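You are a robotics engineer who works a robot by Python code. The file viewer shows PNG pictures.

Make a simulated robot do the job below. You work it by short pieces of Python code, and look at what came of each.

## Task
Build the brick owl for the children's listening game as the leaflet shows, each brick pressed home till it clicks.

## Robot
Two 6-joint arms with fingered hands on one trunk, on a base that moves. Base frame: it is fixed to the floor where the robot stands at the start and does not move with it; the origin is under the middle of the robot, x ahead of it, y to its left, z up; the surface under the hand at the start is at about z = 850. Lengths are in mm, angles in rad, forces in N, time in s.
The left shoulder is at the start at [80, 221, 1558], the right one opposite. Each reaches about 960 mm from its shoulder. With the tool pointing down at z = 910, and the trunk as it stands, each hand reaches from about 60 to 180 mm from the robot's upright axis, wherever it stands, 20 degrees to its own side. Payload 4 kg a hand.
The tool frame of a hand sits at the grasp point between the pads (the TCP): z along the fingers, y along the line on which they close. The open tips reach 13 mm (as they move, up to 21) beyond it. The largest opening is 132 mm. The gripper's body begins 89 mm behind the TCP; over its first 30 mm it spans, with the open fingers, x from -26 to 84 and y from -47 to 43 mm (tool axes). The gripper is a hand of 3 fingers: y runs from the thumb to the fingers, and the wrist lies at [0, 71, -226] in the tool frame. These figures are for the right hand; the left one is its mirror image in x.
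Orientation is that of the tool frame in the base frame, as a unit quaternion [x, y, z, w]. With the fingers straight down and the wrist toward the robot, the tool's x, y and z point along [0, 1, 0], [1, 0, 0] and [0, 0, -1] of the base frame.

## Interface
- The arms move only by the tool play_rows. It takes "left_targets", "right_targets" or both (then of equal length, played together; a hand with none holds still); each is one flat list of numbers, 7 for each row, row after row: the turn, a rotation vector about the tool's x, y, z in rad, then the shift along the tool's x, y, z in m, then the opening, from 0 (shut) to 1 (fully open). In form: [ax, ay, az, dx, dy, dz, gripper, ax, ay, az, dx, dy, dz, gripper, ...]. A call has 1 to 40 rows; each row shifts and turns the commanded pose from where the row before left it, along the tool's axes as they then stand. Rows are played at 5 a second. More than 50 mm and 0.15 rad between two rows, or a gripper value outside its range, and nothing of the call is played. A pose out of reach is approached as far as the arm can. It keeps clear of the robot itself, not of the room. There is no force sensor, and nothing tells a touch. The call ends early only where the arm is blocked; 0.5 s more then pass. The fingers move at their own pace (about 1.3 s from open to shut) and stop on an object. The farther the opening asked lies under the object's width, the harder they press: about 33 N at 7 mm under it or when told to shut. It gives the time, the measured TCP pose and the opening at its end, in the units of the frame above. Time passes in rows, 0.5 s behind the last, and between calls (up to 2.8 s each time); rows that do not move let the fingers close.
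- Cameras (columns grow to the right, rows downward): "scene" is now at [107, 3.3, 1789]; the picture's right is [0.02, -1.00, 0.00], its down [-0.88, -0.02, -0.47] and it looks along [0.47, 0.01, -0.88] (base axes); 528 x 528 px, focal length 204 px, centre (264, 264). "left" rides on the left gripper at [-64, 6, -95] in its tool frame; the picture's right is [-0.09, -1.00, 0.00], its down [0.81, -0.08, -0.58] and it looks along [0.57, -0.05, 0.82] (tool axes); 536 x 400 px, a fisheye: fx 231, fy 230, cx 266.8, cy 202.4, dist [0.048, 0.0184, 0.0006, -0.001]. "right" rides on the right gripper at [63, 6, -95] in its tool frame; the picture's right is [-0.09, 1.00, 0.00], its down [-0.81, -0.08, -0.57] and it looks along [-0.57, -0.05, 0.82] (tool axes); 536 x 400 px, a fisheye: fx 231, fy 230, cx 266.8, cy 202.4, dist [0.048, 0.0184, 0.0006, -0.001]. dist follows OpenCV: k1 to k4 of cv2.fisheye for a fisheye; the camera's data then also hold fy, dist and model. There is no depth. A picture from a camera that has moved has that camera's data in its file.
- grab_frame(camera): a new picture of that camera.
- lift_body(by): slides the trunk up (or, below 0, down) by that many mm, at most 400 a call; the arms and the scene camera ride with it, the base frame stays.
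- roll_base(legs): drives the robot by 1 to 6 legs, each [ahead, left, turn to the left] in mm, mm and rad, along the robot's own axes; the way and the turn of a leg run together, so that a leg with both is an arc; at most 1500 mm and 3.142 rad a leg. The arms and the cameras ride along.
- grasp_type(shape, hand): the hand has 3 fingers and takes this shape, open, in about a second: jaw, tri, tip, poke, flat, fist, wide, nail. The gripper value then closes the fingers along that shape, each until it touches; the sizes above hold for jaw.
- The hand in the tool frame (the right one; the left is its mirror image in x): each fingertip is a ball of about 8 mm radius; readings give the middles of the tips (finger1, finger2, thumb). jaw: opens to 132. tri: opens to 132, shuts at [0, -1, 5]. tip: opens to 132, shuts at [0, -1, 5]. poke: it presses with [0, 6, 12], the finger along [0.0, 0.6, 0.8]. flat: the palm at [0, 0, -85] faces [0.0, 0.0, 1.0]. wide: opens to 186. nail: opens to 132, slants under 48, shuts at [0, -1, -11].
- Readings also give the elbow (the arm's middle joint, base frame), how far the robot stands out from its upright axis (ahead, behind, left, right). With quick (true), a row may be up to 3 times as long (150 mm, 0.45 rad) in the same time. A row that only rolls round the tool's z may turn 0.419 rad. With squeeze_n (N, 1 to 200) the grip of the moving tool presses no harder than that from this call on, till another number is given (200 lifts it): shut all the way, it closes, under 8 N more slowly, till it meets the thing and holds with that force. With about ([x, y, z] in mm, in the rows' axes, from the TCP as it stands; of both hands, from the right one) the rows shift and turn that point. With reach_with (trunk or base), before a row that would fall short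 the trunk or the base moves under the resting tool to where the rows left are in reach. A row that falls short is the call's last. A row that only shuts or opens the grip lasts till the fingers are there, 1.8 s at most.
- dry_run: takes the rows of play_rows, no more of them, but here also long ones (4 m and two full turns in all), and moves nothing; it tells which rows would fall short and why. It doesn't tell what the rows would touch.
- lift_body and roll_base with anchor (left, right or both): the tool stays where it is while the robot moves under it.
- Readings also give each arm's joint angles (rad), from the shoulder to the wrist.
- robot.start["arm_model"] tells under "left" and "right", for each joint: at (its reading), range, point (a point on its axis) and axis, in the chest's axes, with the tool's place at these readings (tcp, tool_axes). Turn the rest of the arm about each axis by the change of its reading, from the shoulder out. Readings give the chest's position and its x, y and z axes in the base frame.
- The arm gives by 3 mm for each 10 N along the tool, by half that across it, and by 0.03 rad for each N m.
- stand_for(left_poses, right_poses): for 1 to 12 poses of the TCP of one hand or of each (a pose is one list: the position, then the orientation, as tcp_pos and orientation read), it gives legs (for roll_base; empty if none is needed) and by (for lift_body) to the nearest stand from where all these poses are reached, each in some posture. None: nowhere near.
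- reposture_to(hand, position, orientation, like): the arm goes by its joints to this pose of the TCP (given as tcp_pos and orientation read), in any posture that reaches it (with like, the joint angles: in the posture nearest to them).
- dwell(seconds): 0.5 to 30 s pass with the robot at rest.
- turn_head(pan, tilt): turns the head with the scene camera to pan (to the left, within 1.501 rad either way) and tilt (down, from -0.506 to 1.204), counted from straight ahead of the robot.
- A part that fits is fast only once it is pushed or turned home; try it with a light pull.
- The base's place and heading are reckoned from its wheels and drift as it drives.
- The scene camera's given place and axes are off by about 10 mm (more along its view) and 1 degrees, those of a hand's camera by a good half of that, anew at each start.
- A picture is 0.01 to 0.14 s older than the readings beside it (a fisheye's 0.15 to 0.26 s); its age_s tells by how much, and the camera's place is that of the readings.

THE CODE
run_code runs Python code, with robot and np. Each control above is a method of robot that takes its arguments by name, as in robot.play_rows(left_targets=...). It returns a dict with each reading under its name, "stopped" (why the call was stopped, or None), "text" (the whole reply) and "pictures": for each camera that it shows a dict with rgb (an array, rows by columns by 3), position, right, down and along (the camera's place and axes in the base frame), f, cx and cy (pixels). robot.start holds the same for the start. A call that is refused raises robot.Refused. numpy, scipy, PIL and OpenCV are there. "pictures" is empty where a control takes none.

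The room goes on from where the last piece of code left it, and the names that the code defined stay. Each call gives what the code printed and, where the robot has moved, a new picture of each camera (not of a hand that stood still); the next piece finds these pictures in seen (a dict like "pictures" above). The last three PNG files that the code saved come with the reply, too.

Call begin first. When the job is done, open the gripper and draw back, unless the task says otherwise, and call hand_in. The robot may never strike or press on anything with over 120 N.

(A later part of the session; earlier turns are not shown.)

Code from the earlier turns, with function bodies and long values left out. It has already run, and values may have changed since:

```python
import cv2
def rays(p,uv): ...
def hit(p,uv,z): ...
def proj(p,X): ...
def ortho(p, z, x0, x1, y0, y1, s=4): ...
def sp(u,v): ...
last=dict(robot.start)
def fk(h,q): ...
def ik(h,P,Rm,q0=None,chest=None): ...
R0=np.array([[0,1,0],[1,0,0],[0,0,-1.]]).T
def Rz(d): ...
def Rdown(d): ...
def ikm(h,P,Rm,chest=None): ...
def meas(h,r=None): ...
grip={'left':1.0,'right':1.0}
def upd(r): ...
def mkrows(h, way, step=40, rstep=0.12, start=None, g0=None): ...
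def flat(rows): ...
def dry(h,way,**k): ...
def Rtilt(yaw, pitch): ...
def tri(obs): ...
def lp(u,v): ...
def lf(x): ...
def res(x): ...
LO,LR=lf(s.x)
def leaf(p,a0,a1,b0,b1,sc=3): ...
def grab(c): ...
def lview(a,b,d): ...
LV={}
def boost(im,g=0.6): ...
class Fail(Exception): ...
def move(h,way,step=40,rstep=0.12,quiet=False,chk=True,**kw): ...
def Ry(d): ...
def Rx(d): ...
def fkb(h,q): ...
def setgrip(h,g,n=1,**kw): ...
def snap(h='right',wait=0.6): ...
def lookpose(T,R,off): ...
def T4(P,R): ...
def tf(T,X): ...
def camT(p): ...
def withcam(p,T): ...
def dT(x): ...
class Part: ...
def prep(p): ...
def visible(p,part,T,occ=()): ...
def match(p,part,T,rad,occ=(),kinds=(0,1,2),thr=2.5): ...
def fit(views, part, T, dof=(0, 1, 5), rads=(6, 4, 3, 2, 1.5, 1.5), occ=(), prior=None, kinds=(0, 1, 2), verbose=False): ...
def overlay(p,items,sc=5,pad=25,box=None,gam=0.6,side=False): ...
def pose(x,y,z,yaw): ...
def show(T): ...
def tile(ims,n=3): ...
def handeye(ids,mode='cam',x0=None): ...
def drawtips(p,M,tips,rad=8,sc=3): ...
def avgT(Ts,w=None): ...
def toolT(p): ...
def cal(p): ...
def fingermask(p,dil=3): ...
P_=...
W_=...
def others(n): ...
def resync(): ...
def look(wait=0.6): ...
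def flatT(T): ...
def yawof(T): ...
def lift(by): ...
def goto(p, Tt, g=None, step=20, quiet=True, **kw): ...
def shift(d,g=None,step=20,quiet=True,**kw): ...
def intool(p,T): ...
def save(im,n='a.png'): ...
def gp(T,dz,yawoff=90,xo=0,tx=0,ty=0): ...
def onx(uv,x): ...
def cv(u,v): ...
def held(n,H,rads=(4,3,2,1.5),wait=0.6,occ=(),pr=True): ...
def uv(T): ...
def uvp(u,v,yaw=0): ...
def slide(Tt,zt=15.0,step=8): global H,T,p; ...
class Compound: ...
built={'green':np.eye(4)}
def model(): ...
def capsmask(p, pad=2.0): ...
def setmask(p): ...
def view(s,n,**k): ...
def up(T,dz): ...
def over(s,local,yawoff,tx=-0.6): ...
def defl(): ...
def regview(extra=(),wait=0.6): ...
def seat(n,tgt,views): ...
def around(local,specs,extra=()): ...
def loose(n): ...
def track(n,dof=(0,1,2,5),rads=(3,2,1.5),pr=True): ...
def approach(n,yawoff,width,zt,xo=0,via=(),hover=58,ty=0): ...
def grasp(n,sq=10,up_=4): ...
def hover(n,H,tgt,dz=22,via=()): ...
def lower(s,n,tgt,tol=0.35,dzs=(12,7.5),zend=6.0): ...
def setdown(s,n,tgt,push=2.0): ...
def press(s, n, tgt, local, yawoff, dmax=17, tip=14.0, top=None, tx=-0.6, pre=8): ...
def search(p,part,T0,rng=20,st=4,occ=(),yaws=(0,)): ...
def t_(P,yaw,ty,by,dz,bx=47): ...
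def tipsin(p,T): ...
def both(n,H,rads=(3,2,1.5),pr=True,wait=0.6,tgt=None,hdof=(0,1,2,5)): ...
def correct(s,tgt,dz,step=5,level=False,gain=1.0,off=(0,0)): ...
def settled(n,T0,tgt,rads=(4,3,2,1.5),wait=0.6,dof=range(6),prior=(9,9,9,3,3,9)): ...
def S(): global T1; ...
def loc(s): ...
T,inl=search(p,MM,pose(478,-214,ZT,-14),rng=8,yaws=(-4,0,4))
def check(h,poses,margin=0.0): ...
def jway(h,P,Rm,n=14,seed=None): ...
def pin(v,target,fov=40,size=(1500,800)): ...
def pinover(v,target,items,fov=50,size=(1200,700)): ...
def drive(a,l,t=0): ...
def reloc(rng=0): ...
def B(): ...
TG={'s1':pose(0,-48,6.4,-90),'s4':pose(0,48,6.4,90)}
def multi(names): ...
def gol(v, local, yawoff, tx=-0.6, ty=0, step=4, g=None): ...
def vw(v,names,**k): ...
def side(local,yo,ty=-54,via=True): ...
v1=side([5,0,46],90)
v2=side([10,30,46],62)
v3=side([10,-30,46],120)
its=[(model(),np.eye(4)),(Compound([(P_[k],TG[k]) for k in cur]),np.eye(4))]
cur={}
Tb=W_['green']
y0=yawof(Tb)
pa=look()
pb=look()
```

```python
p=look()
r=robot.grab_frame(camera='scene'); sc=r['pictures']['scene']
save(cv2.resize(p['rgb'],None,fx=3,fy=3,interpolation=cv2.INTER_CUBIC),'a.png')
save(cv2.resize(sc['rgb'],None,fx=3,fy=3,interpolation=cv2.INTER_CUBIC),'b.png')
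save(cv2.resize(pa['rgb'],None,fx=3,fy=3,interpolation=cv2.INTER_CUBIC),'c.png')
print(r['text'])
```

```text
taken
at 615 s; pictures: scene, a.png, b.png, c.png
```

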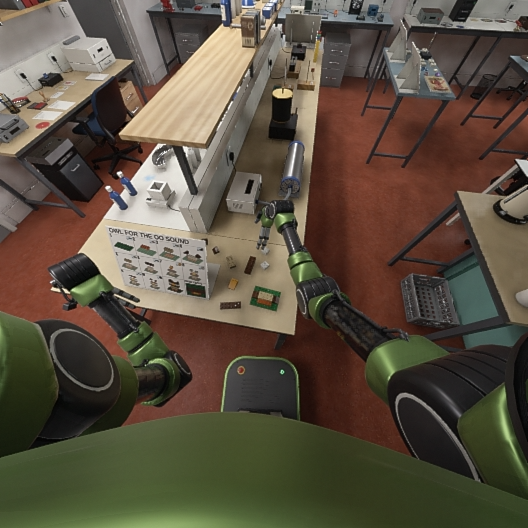

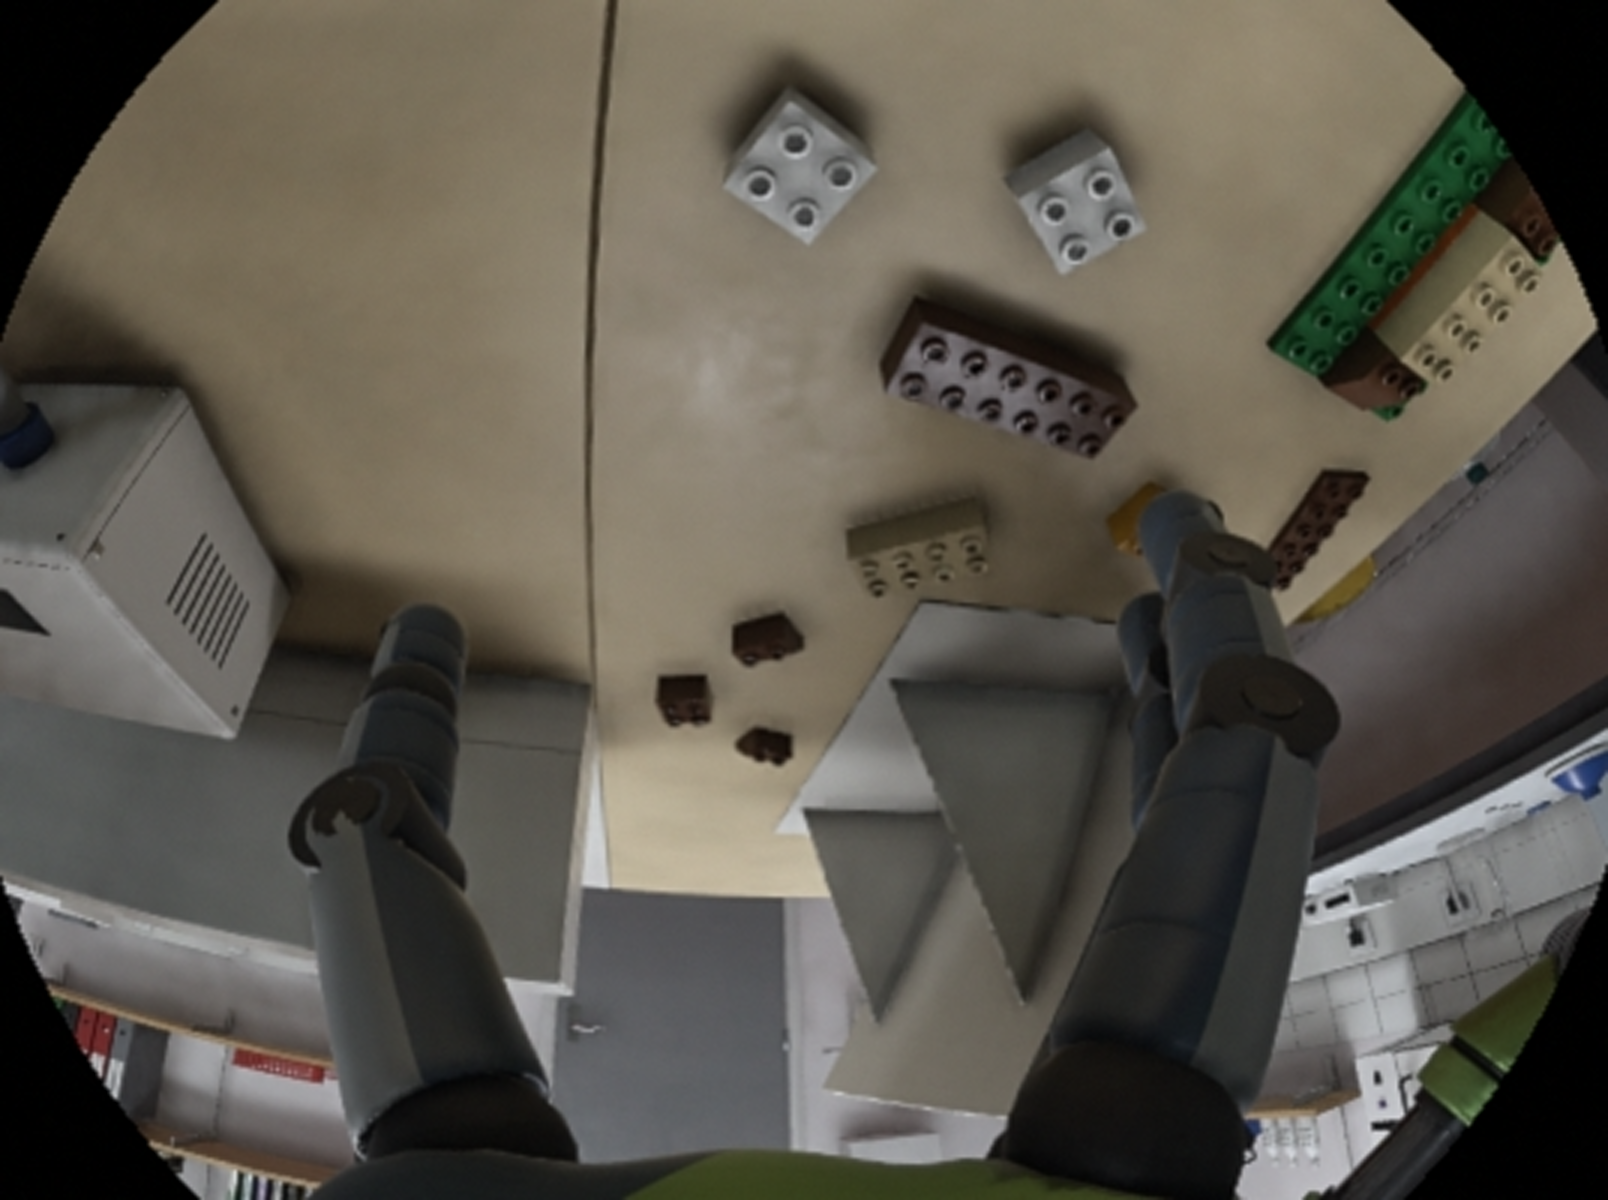

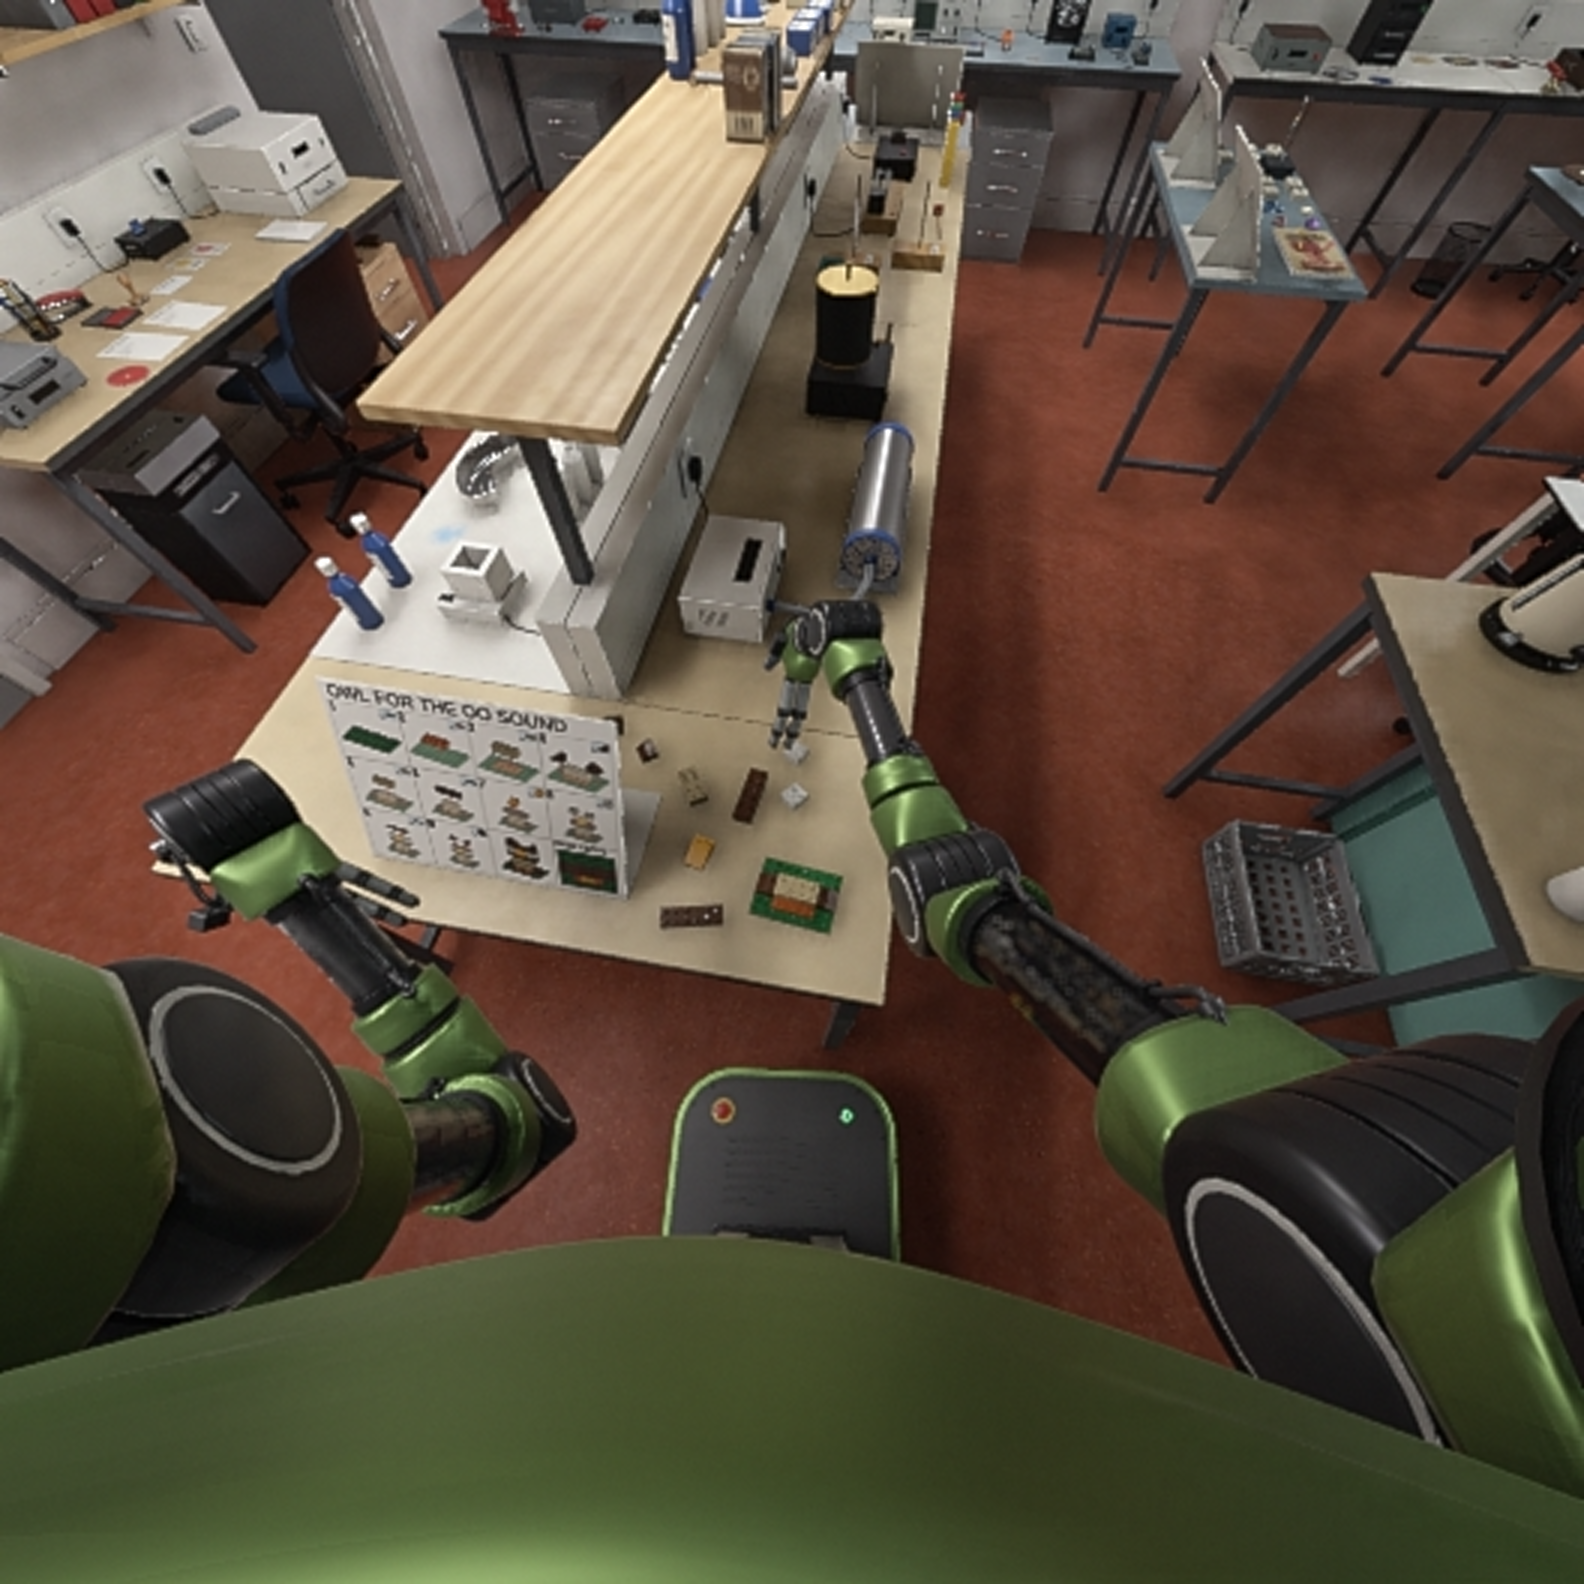

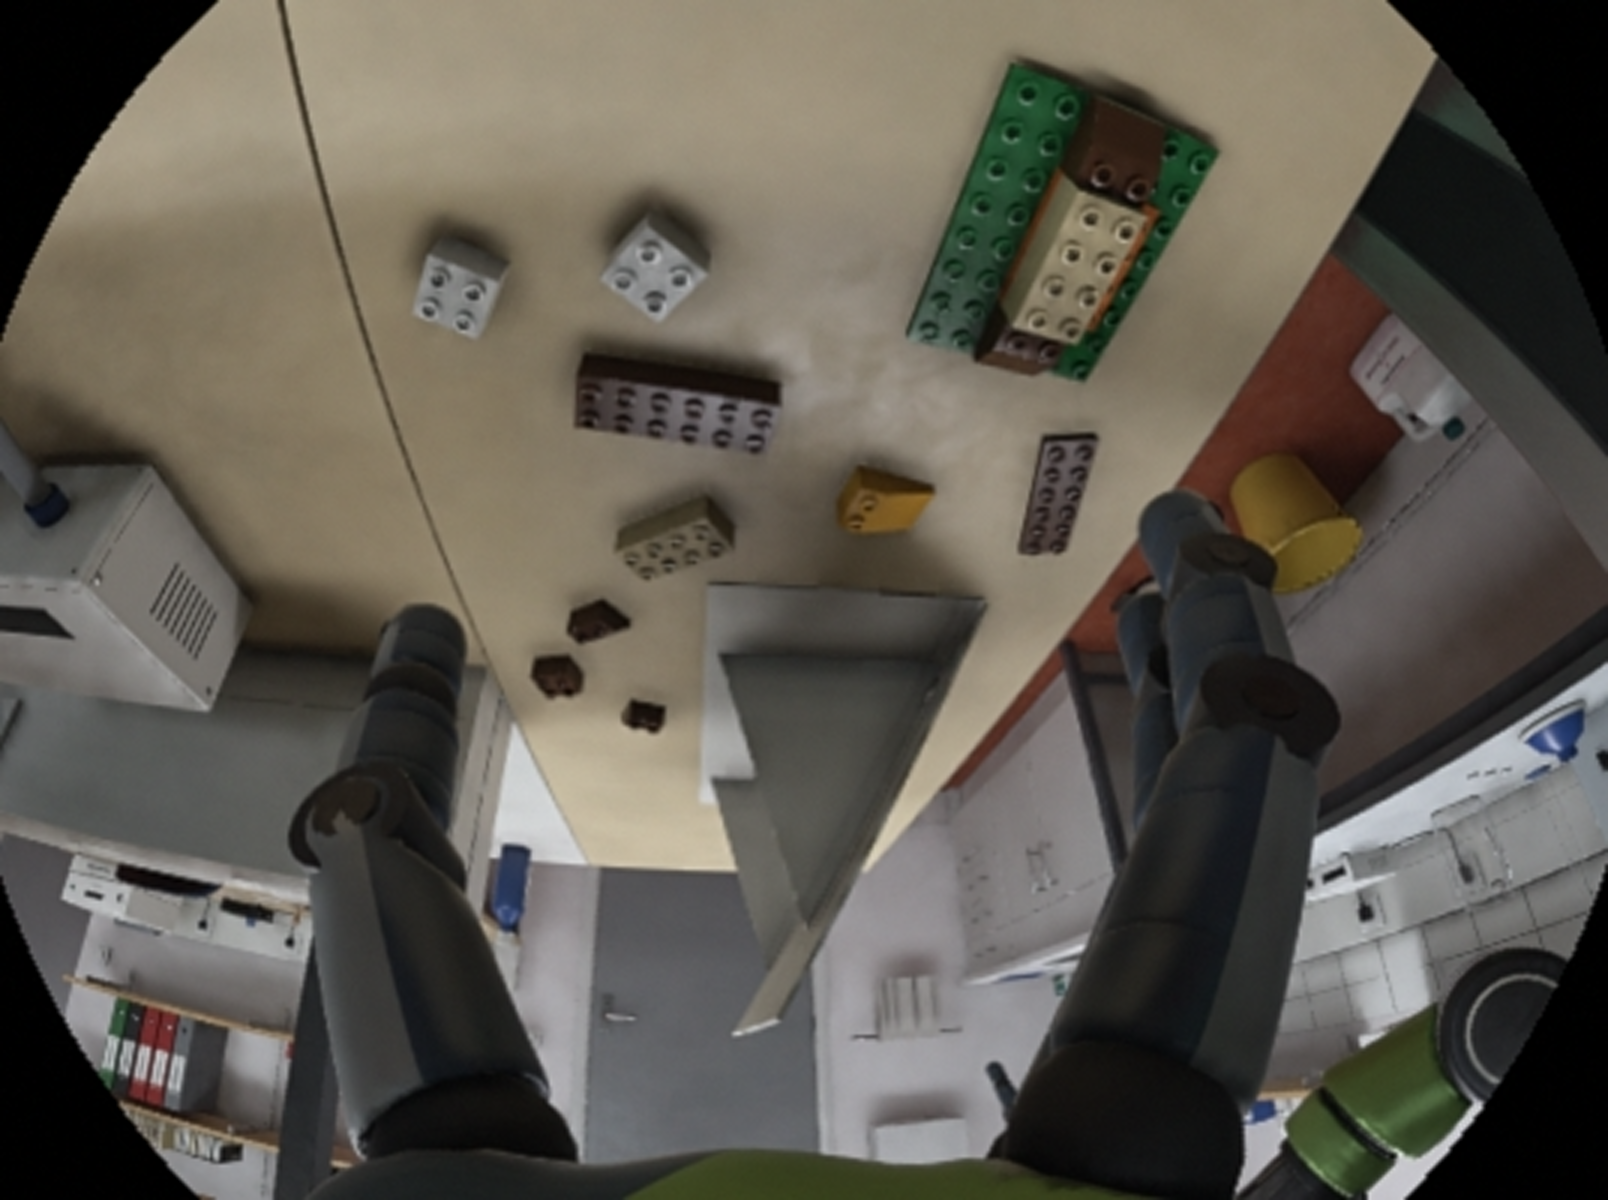

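```python
import time
print(LO,LR)
for k,v in LV.items(): print(k, LR.T@(v['position']-LO))
ims=[]
for k in ['a','b','c']:
    c=LR.T@(LV[k]['position']-LO)
    im=boost(leaf(LV[k],c[0]-130,c[0]+130,c[1]-100,c[1]+100,sc=5),0.8); save(im,'L%s.png'%k)
```

```text
[522.6  449.91 857.  ] [[-0.14  0.5  -0.85]
 [-0.99 -0.07  0.12]
 [ 0.01  0.86  0.51]]
r [329.64 149.57 206.42]
l [ 70.86 149.19 205.4 ]
a [331.78 215.78 156.65]
b [302.12 111.17 159.08]
c [271.94  54.85 160.19]
at 615 s; pictures: La.png, Lb.png, Lc.png
```

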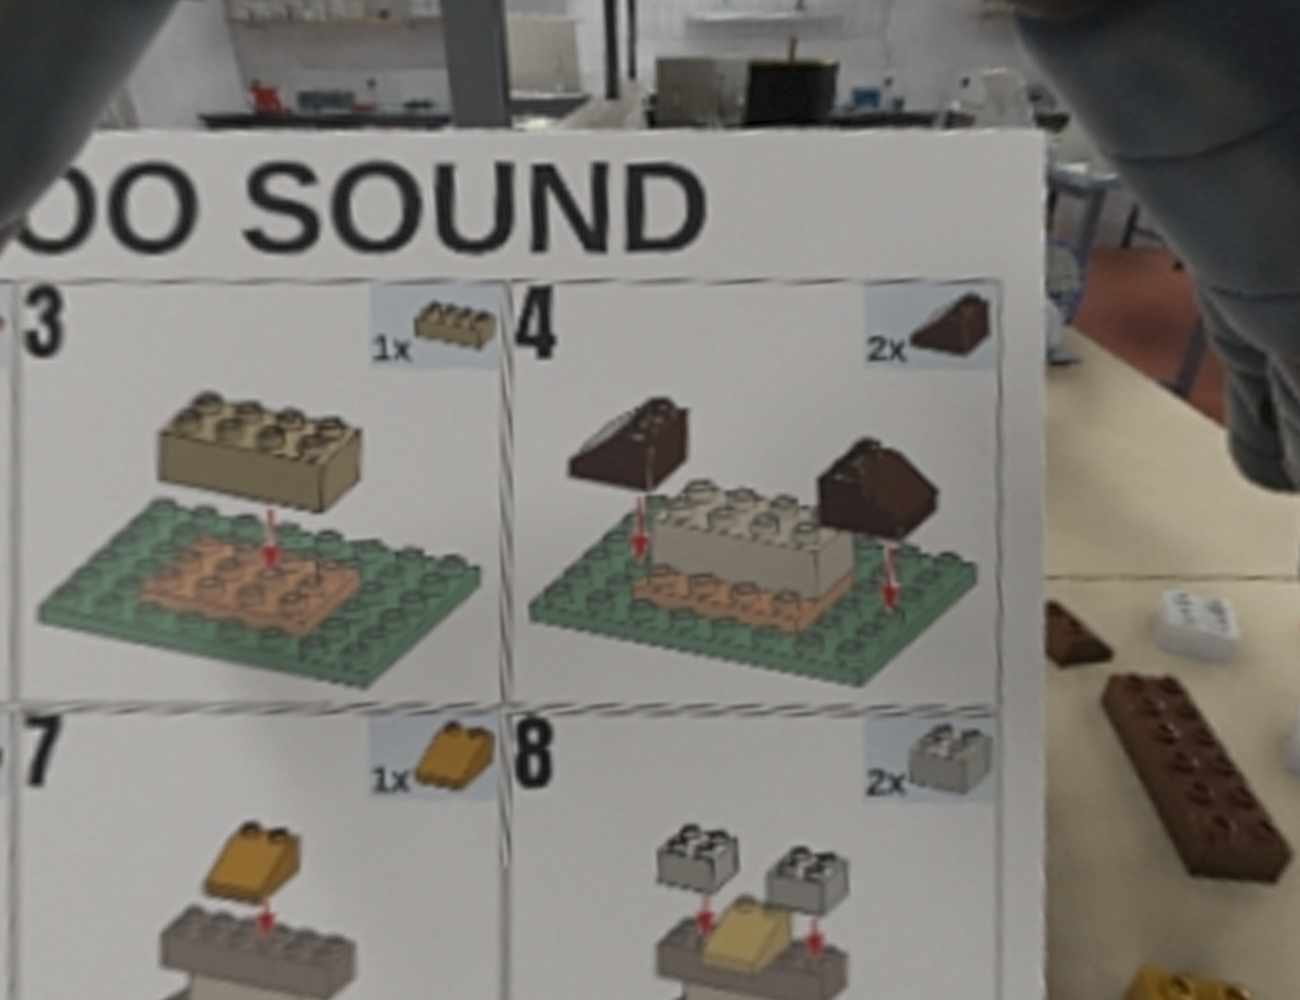

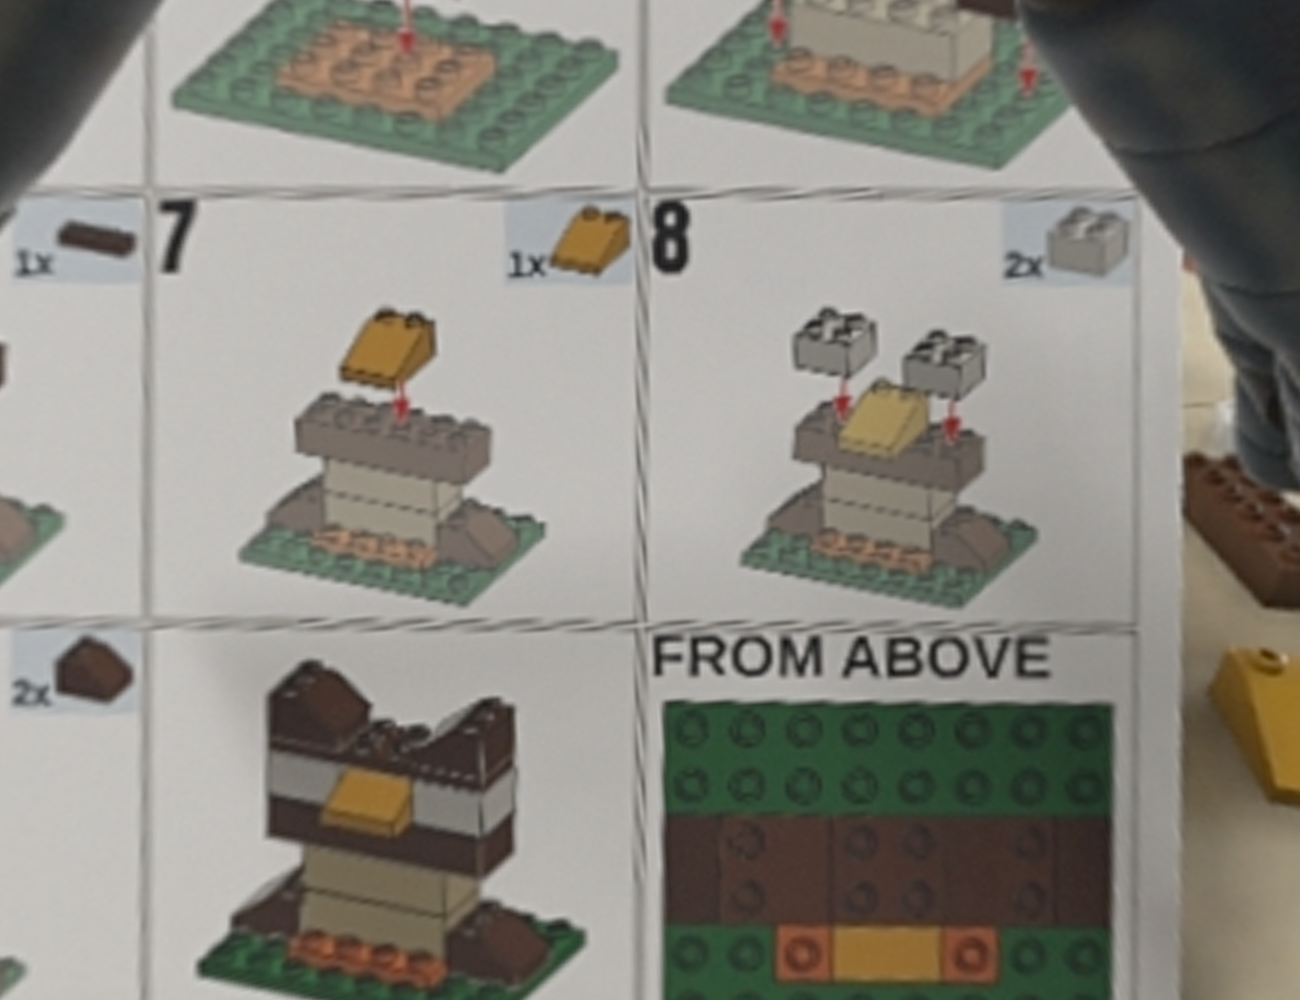

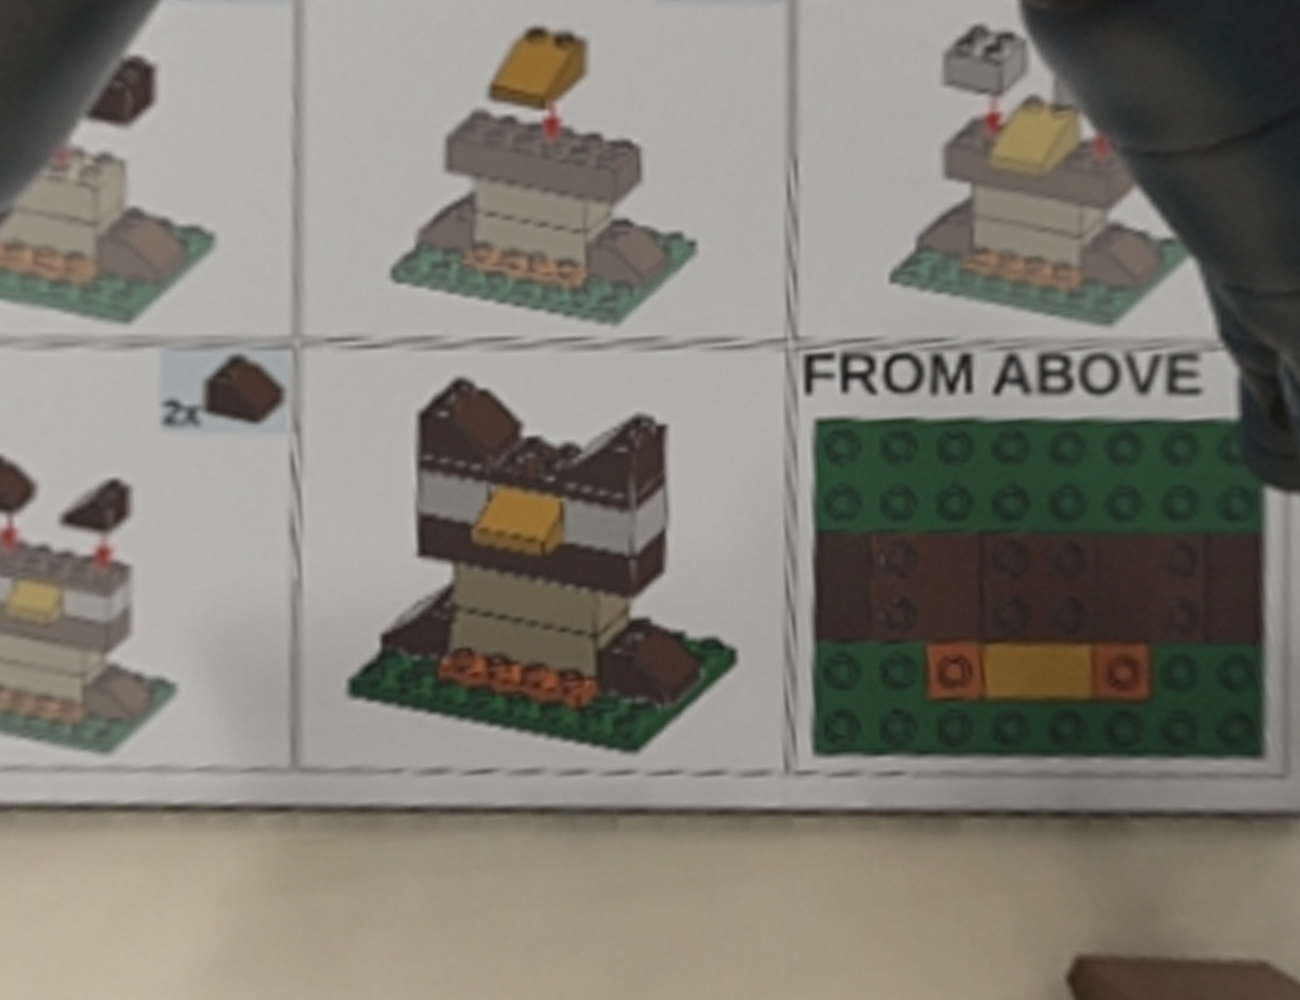

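```python
def wrist(T): return tf(T,[0,71,-226])
n='tanB'
T=W_[n]; G_=gp(T,80,180,0,-0.6,-4)
print('wrist',wrist(G_),'at grasp',wrist(gp(T,19.5,180,0,-0.6,-4)), np.linalg.norm(wrist(gp(T,19.5,180,0,-0.6,-4))-[612,27,1112]))
print(ikm('right',G_[:3,3],G_[:3,:3]), ikm('right',gp(T,19.5,180,0,-0.6,-4)[:3,3],G_[:3,:3]))
way=[([690,-90,980],G_[:3,:3],73/132),(G_[:3,3],G_[:3,:3],73/132)]
dry('right',way)
move('right',way)
p=look(); T,inl=search(p,P_[n],W_[n],rng=8); print(show(T),inl); W_[n]=T
save(overlay(p,[(P_[n],T)],side=True,sc=4))
```

```text
wrist [ 609.39  -75.06 1155.61] at grasp [ 609.39  -75.06 1095.11] 103.47867301332924
(array([-0.63,  0.7 ,  0.  ,  0.67, -0.1 , -0.69, -2.88]), np.float64(4.707669537768557e-13)) (array([-0.63,  0.85,  0.  ,  0.21, -0.19, -0.34, -2.78]), np.float64(11.404483435353988))
rows 7 my ik worst 4.8 [-0.63  0.7   0.    0.67 -0.1  -0.69 -2.88]
every row is in reach
right fingertips at the last pose, as now bent (base frame): [[602.0, -73.0, 925.0], [592.0, -51.0, 927.0], [733.0, 1.0, 925.0]]
Traceback (most recent call last):
  File "code97", line 8, in <module>
    move('right',way)
    ~~~~^^^^^^^^^^^^^
  File "code12", line 12, in move
    if w>1.5: raise Fail('unreachable %.1f %s'%(w,q))
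              ^^^^^^^^^^^^^^^^^^^^^^^^^^^^^^^^^^^^^^^
Fail: unreachable 4.8 [-0.63  0.7   0.    0.67 -0.1  -0.69 -2.88]
at 615 s; pictures: scene
```

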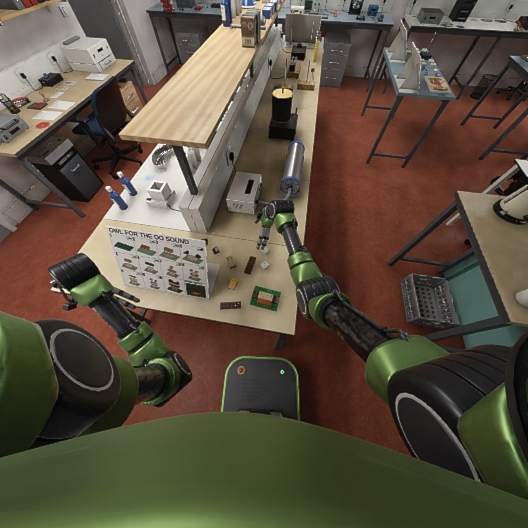

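```python
ch=np.array(last['chest position'])
Gg=gp(T,19.5,180,0,-0.6,-4)
for dz in (-25,-35,-50): print(dz,ikm('right',Gg[:3,3],Gg[:3,:3],ch+[0,0,dz]))
lift(-38)
way=[([690,-90,965],Rdown(190)@Ry(-12),73/132),(G_[:3,3],G_[:3,:3],73/132)]
move('right',way)
p=look(); T,inl=search(p,P_[n],W_[n],rng=8); print(show(T),inl); W_[n]=T
save(overlay(p,[(P_[n],T)],side=True,sc=4))
```

```text
-25 (array([-0.63,  0.86,  0.  ,  0.26, -0.15, -0.44, -2.82]), np.float64(1.7195070861493188e-13))
-35 (array([-0.63,  0.77,  0.  ,  0.46, -0.12, -0.55, -2.85]), np.float64(4.5030723427462493e-13))
-50 (array([-0.63,  0.73,  0.  ,  0.6 , -0.1 , -0.64, -2.87]), np.float64(1.5899488160174398e-12))
chest [47.0, -199.3, 1480.1]
right t 618.4 pos [666.3 -34.1 931.4] err [ 1.31 -2.26  1.97] rot err(deg) [0.27 0.07 0.1 ] w 71.9
xyz [665.19 -33.58 849.47] yaw 25.26 pitch 0.00 roll 0.00 0.92
at 619 s; pictures: scene, right, left, a.png
```

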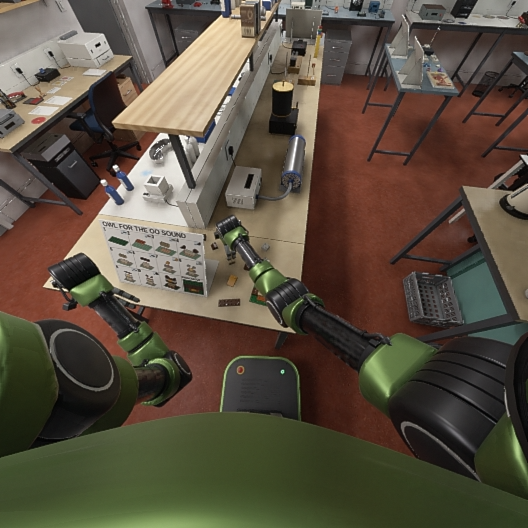

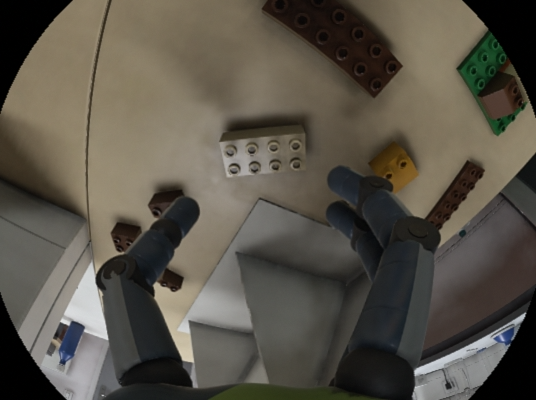

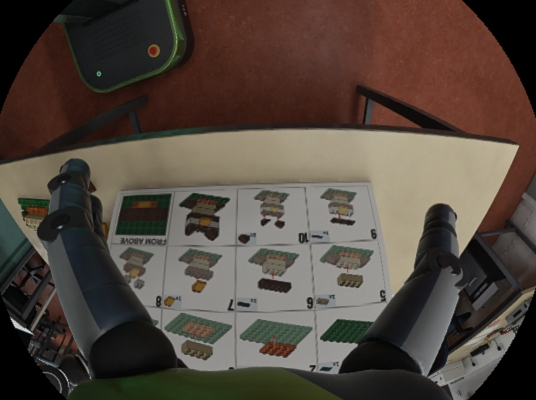

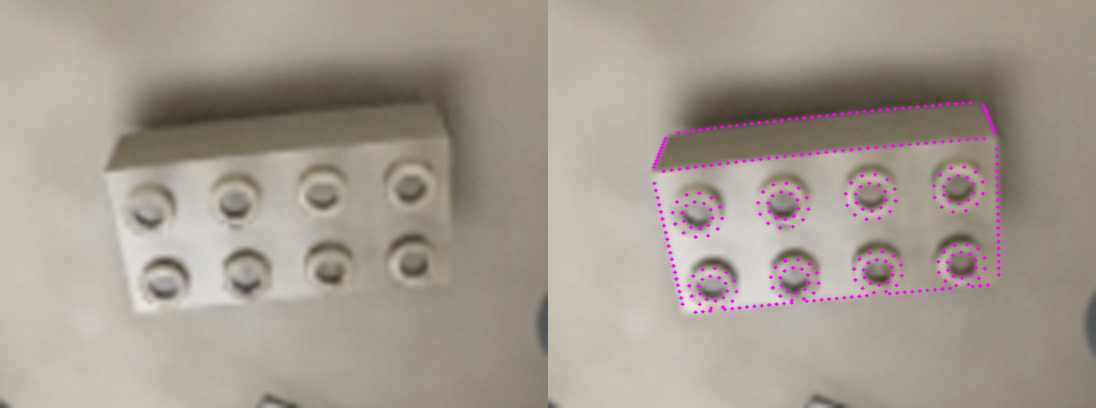

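```python
for z,st in((55,15),(40,10),(26.5,5),(19.5,4)):
    goto(p,gp(T,z,180,0,-0.6,-4),step=st); p,T=track(n)
print(last['right_fingertips'], last['right_joint angles'])
save(overlay(p,[(P_[n],T)],side=True,sc=4))
Gp=W_['green']@T4([0,0,32+19.5+22],Rdown(90)@Ry(-4))
for cz in (1540,1560,1580): print(cz,ikm('right',Gp[:3,3],Gp[:3,:3],np.r_[ch[:2],cz]))
```

```text
tanB cmd z 902.3 xyz [665.01 -33.29 848.34] yaw 25.36 pitch 0.00 roll 0.00 in tool [ 4.49 -0.08 54.64] 0.167 0.91 342 w 72.2
tanB cmd z 887.4 xyz [665.81 -32.55 848.87] yaw 25.28 pitch 0.00 roll 0.00 in tool [ 2.33 -0.94 39.11] 0.198 0.9 338 w 72.2
tanB cmd z 874.8 xyz [664.64 -33.33 849.47] yaw 25.34 pitch 0.00 roll 0.00 in tool [ 2.56 -1.28 26.56] 0.197 0.88 334 w 72.2
tanB cmd z 867.6 xyz [666.19 -32.85 849.64] yaw 25.31 pitch 0.00 roll 0.00 in tool [ 1.18 -0.13 19.88] 0.19 0.87 331 w 72.2
[[11.8, 43.9, 4.3], [-11.9, 43.9, 4.9], [-0.5, -45.3, 4.5]] [-0.623, 0.719, 0.0, 0.586, -0.099, -0.618, -2.875]
1540 (array([-0.66,  0.19,  0.  ,  1.39,  2.62,  2.01,  2.34]), np.float64(13.416646528512953))
1560 (array([-0.67,  0.22,  0.  ,  1.3 ,  2.63,  2.01,  2.38]), np.float64(2.0083651927179904))
1580 (array([-0.67,  0.23,  0.  ,  1.23, -0.5 , -1.96, -0.72]), np.float64(9.538492606540773e-12))
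at 626 s; pictures: scene, right, a.png
```

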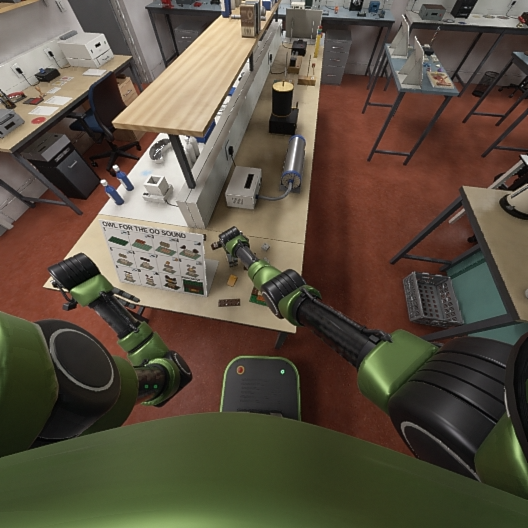

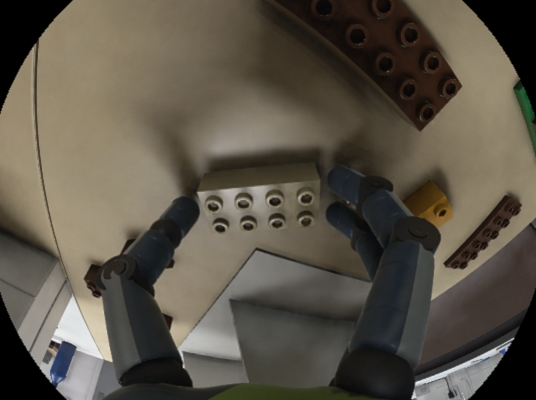

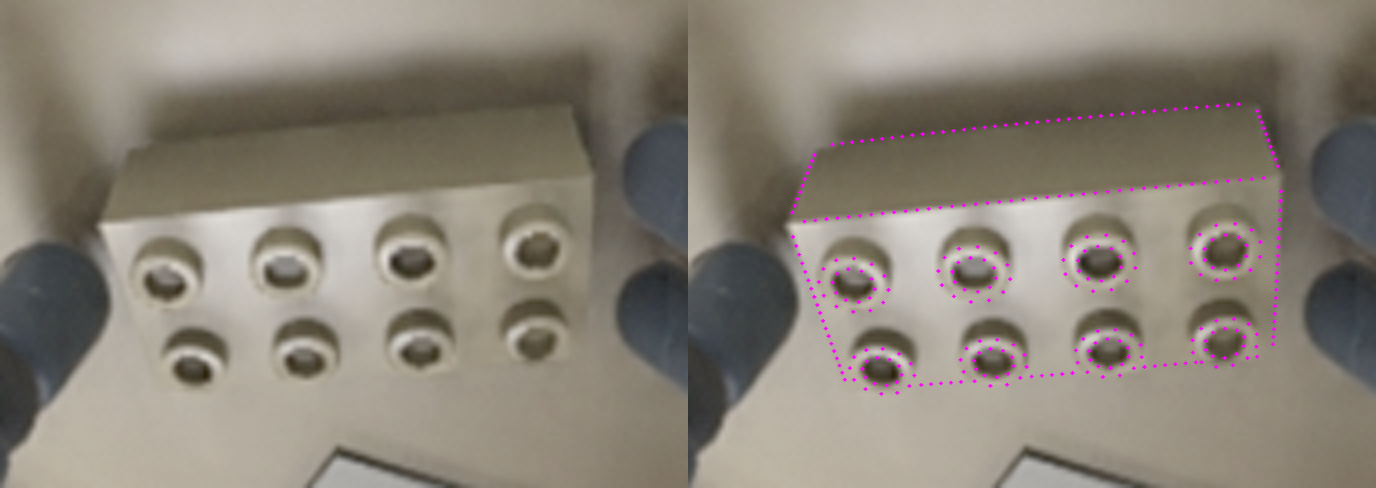

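```python
p,T,H=grasp(n,sq=10)
shift([0,-10,30],step=10)
p,T,H=held(n,H)
save(overlay(p,[(P_[n],T)],side=True,sc=4))
print(show(np.linalg.inv(T4([0,0,0],R0@Rz(0)))@T4([0,0,0],np.eye(3))))
tgt=pose(0,0,32,-90)
Tt=W_['green']@up(tgt,22)@np.linalg.inv(H); print(Tt[:3,3], Tt[:3,1])
tgt=pose(0,0,32,90)
Tt=W_['green']@up(tgt,22)@np.linalg.inv(H); print(Tt[:3,3], Tt[:3,1])
```

```text
tanB cmd z 867.6 xyz [665.77 -33.27 850.09] yaw 25.64 pitch 0.00 roll 0.00 in tool [ 1.23  0.36 19.23] 0.2 0.88 279 w 58.8
t 628.7 xyz [666.4  -33.32 853.88] yaw 25.03 pitch -0.98 roll 0.40 in tool [ 1.05  0.05 19.27] 0.181 0.86 w 58.8
t 630.7 xyz [665.52 -41.84 883.86] yaw 25.00 pitch -1.13 roll 0.62 in tool [ 0.63 -0.06 19.67] 0.171 0.9 w 58.8
xyz [0. 0. 0.] yaw 90.00 pitch 0.00 roll 180.00
[ 480.31 -213.19  923.39] [0.23 0.97 0.03]
[ 481.64 -212.36  923.39] [-0.23 -0.97  0.03]
at 631 s; pictures: scene, right, a.png
```

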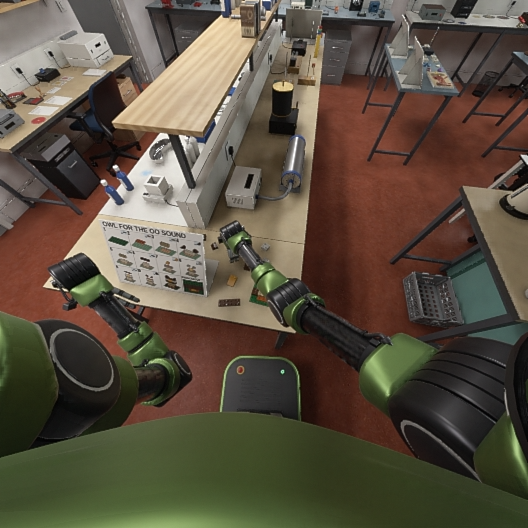

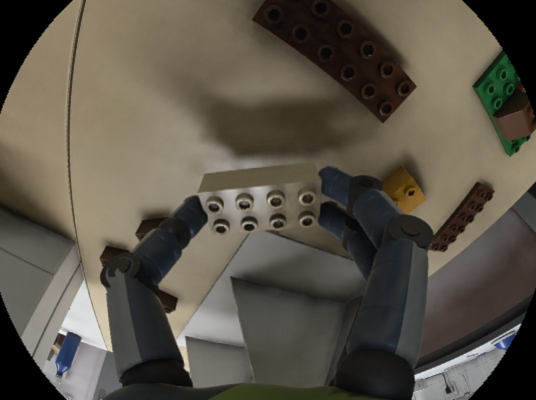

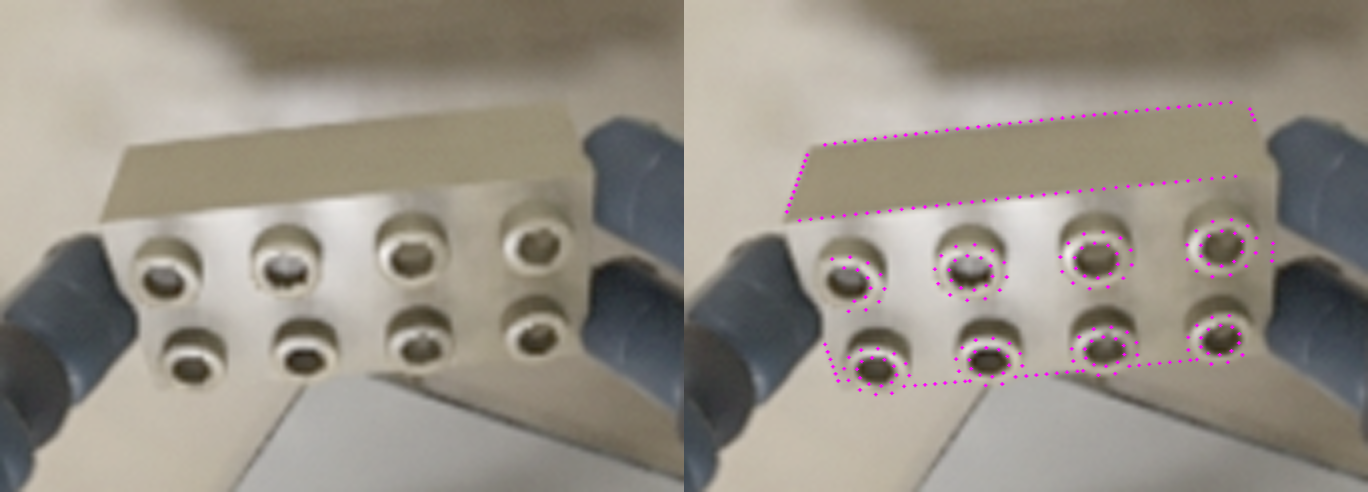

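```python
tgt=pose(0,0,32,-90)
move('right',[([665,-80,925],Rdown(195)@Ry(-4)),([580,-200,935],Rdown(165)@Ry(-4))],step=25,rstep=0.1)
lift(100)
p,T,H2=held(n,H)
s=hover(n,H,tgt,22,via=[([520,-215,960],Rdown(120)@Ry(-4)),([490,-213,930],Rdown(90)@Ry(-4))])
print(last['right_joint angles'])
save(view(s,n))
```

```text
right t 632.8 pos [ 580.  -201.4  935.6] err [-0.  -1.4  0.6] rot err(deg) [ 0.49 -0.11 -0.13] w 58.8
chest [47.9, -199.8, 1579.5]
t 635.7 xyz [ 581.6  -201.02 1016.44] yaw -15.28 pitch -1.52 roll 0.69 in tool [ 0.89 -0.07 19.57] 0.186 0.92 w 58.8
cmdz 923.4 err xyz [-1.42  0.85 21.32] yaw -0.02 pitch 0.70 roll -0.26 | base [ 480.9  -212.78  850.05] -13.27 0.85 1043 | H [ 0.97  0.01 19.44] 0.93 281
[-0.665, 0.206, 0.0, 1.272, -0.482, -1.958, -0.735]
at 640 s; pictures: scene, right, left, a.png
```

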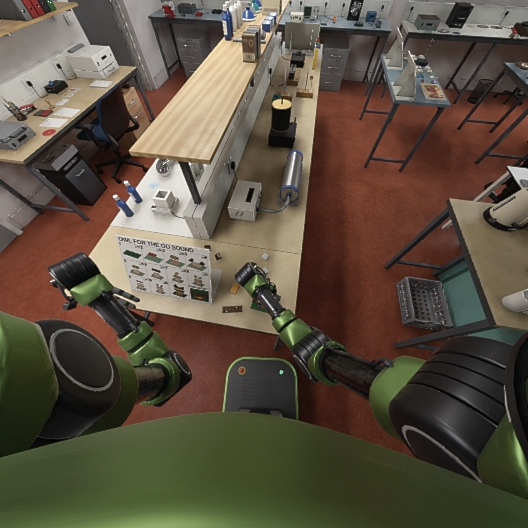

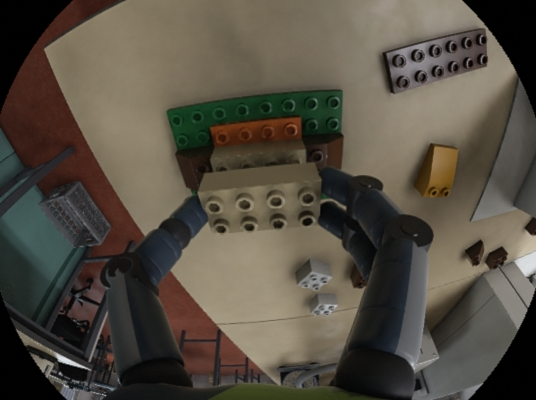

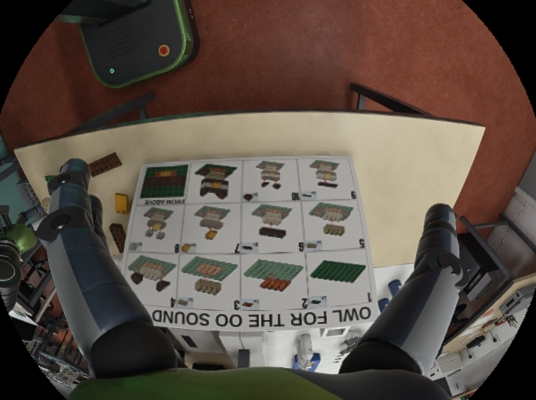

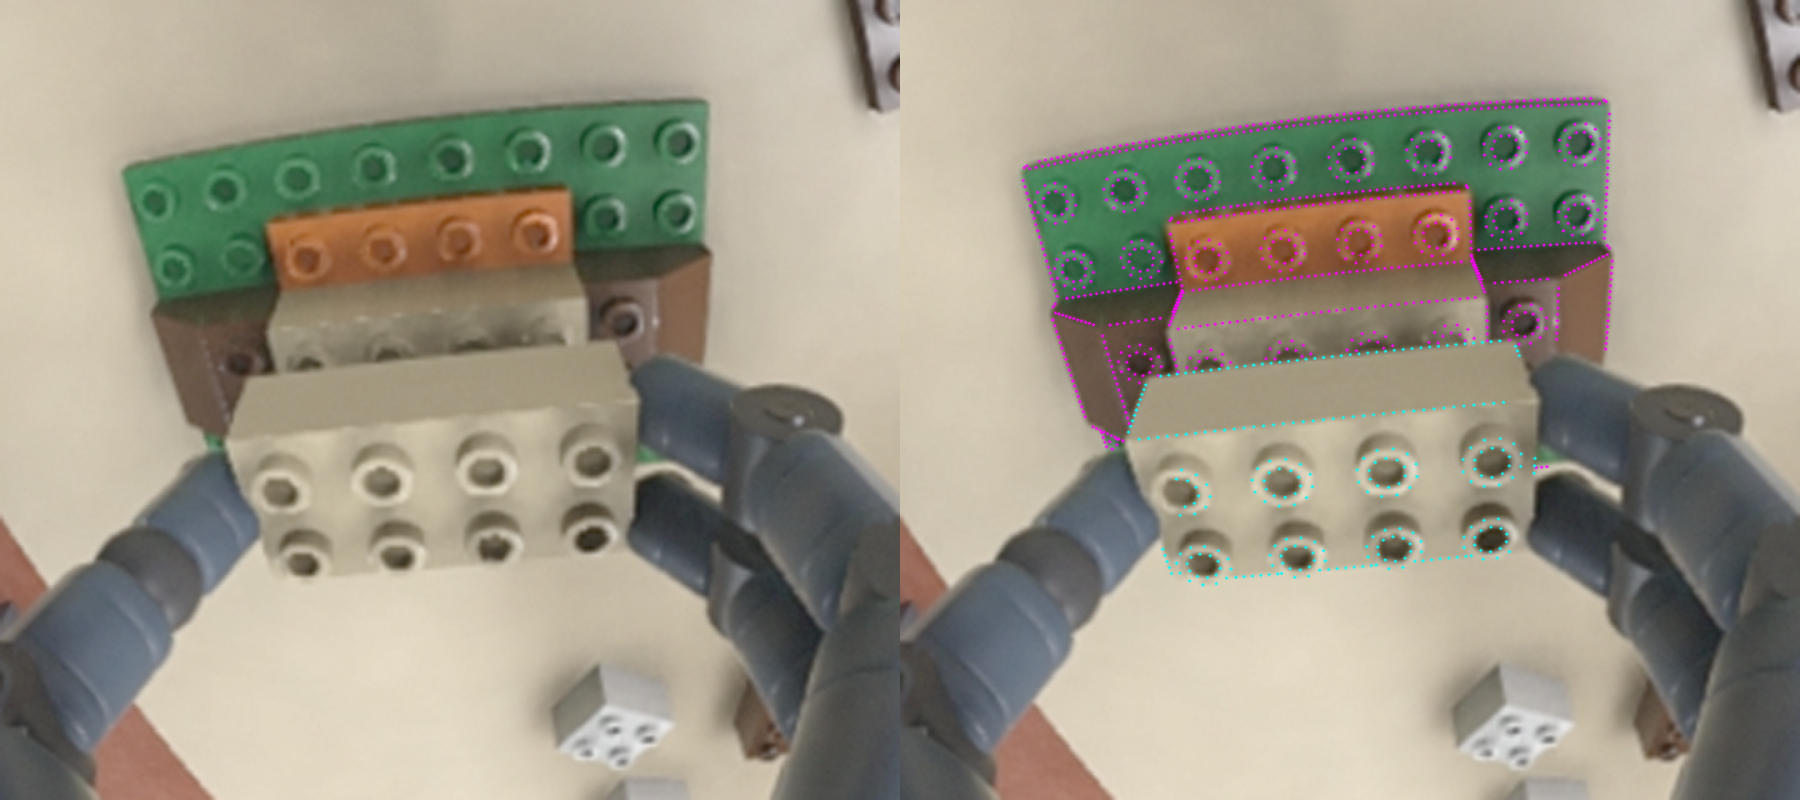

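```python
s=lower(s,n,tgt)
save(view(s,n))
```

```text
cmdz 914.1 err xyz [ 0.29 -0.15 11.51] yaw -0.01 pitch 0.75 roll -0.25 | base [ 481.13 -212.2   850.35] -13.30 0.87 977 | H [ 0.93  0.02 19.49] 0.9 281
cmdz 910.1 err xyz [ 0.12 -0.45  6.69] yaw -0.01 pitch 0.54 roll -0.21 | base [ 480.66 -212.71  849.73] -13.27 0.87 947 | H [ 0.93  0.02 19.48] 0.89 281
cmdz 909.4 err xyz [-0.13  0.45  6.16] yaw 0.01 pitch 0.68 roll -0.17 | base [ 480.91 -212.55  849.32] -13.31 0.89 946 | H [ 1.    0.02 19.39] 0.91 281
cmdz 909.2 err xyz [-0.2   0.44  6.15] yaw 0.02 pitch 0.66 roll -0.21 | base [ 480.85 -212.52  849.36] -13.33 0.89 945 | H [ 1.02  0.02 19.38] 0.9 281
cmdz 909.1 err xyz [ 0.07 -0.67  5.43] yaw 0.00 pitch 0.60 roll -0.19 | base [ 480.64 -212.22  850.27] -13.30 0.88 942 | H [ 0.98  0.02 19.43] 0.92 281
cmdz 909.7 err xyz [-0.02  0.02  6.2 ] yaw 0.02 pitch 0.62 roll -0.23 | base [ 481.2  -212.72  849.69] -13.22 0.9 946 | H [ 0.96  0.   19.45] 0.9 281
at 648 s; pictures: scene, right, a.png
```

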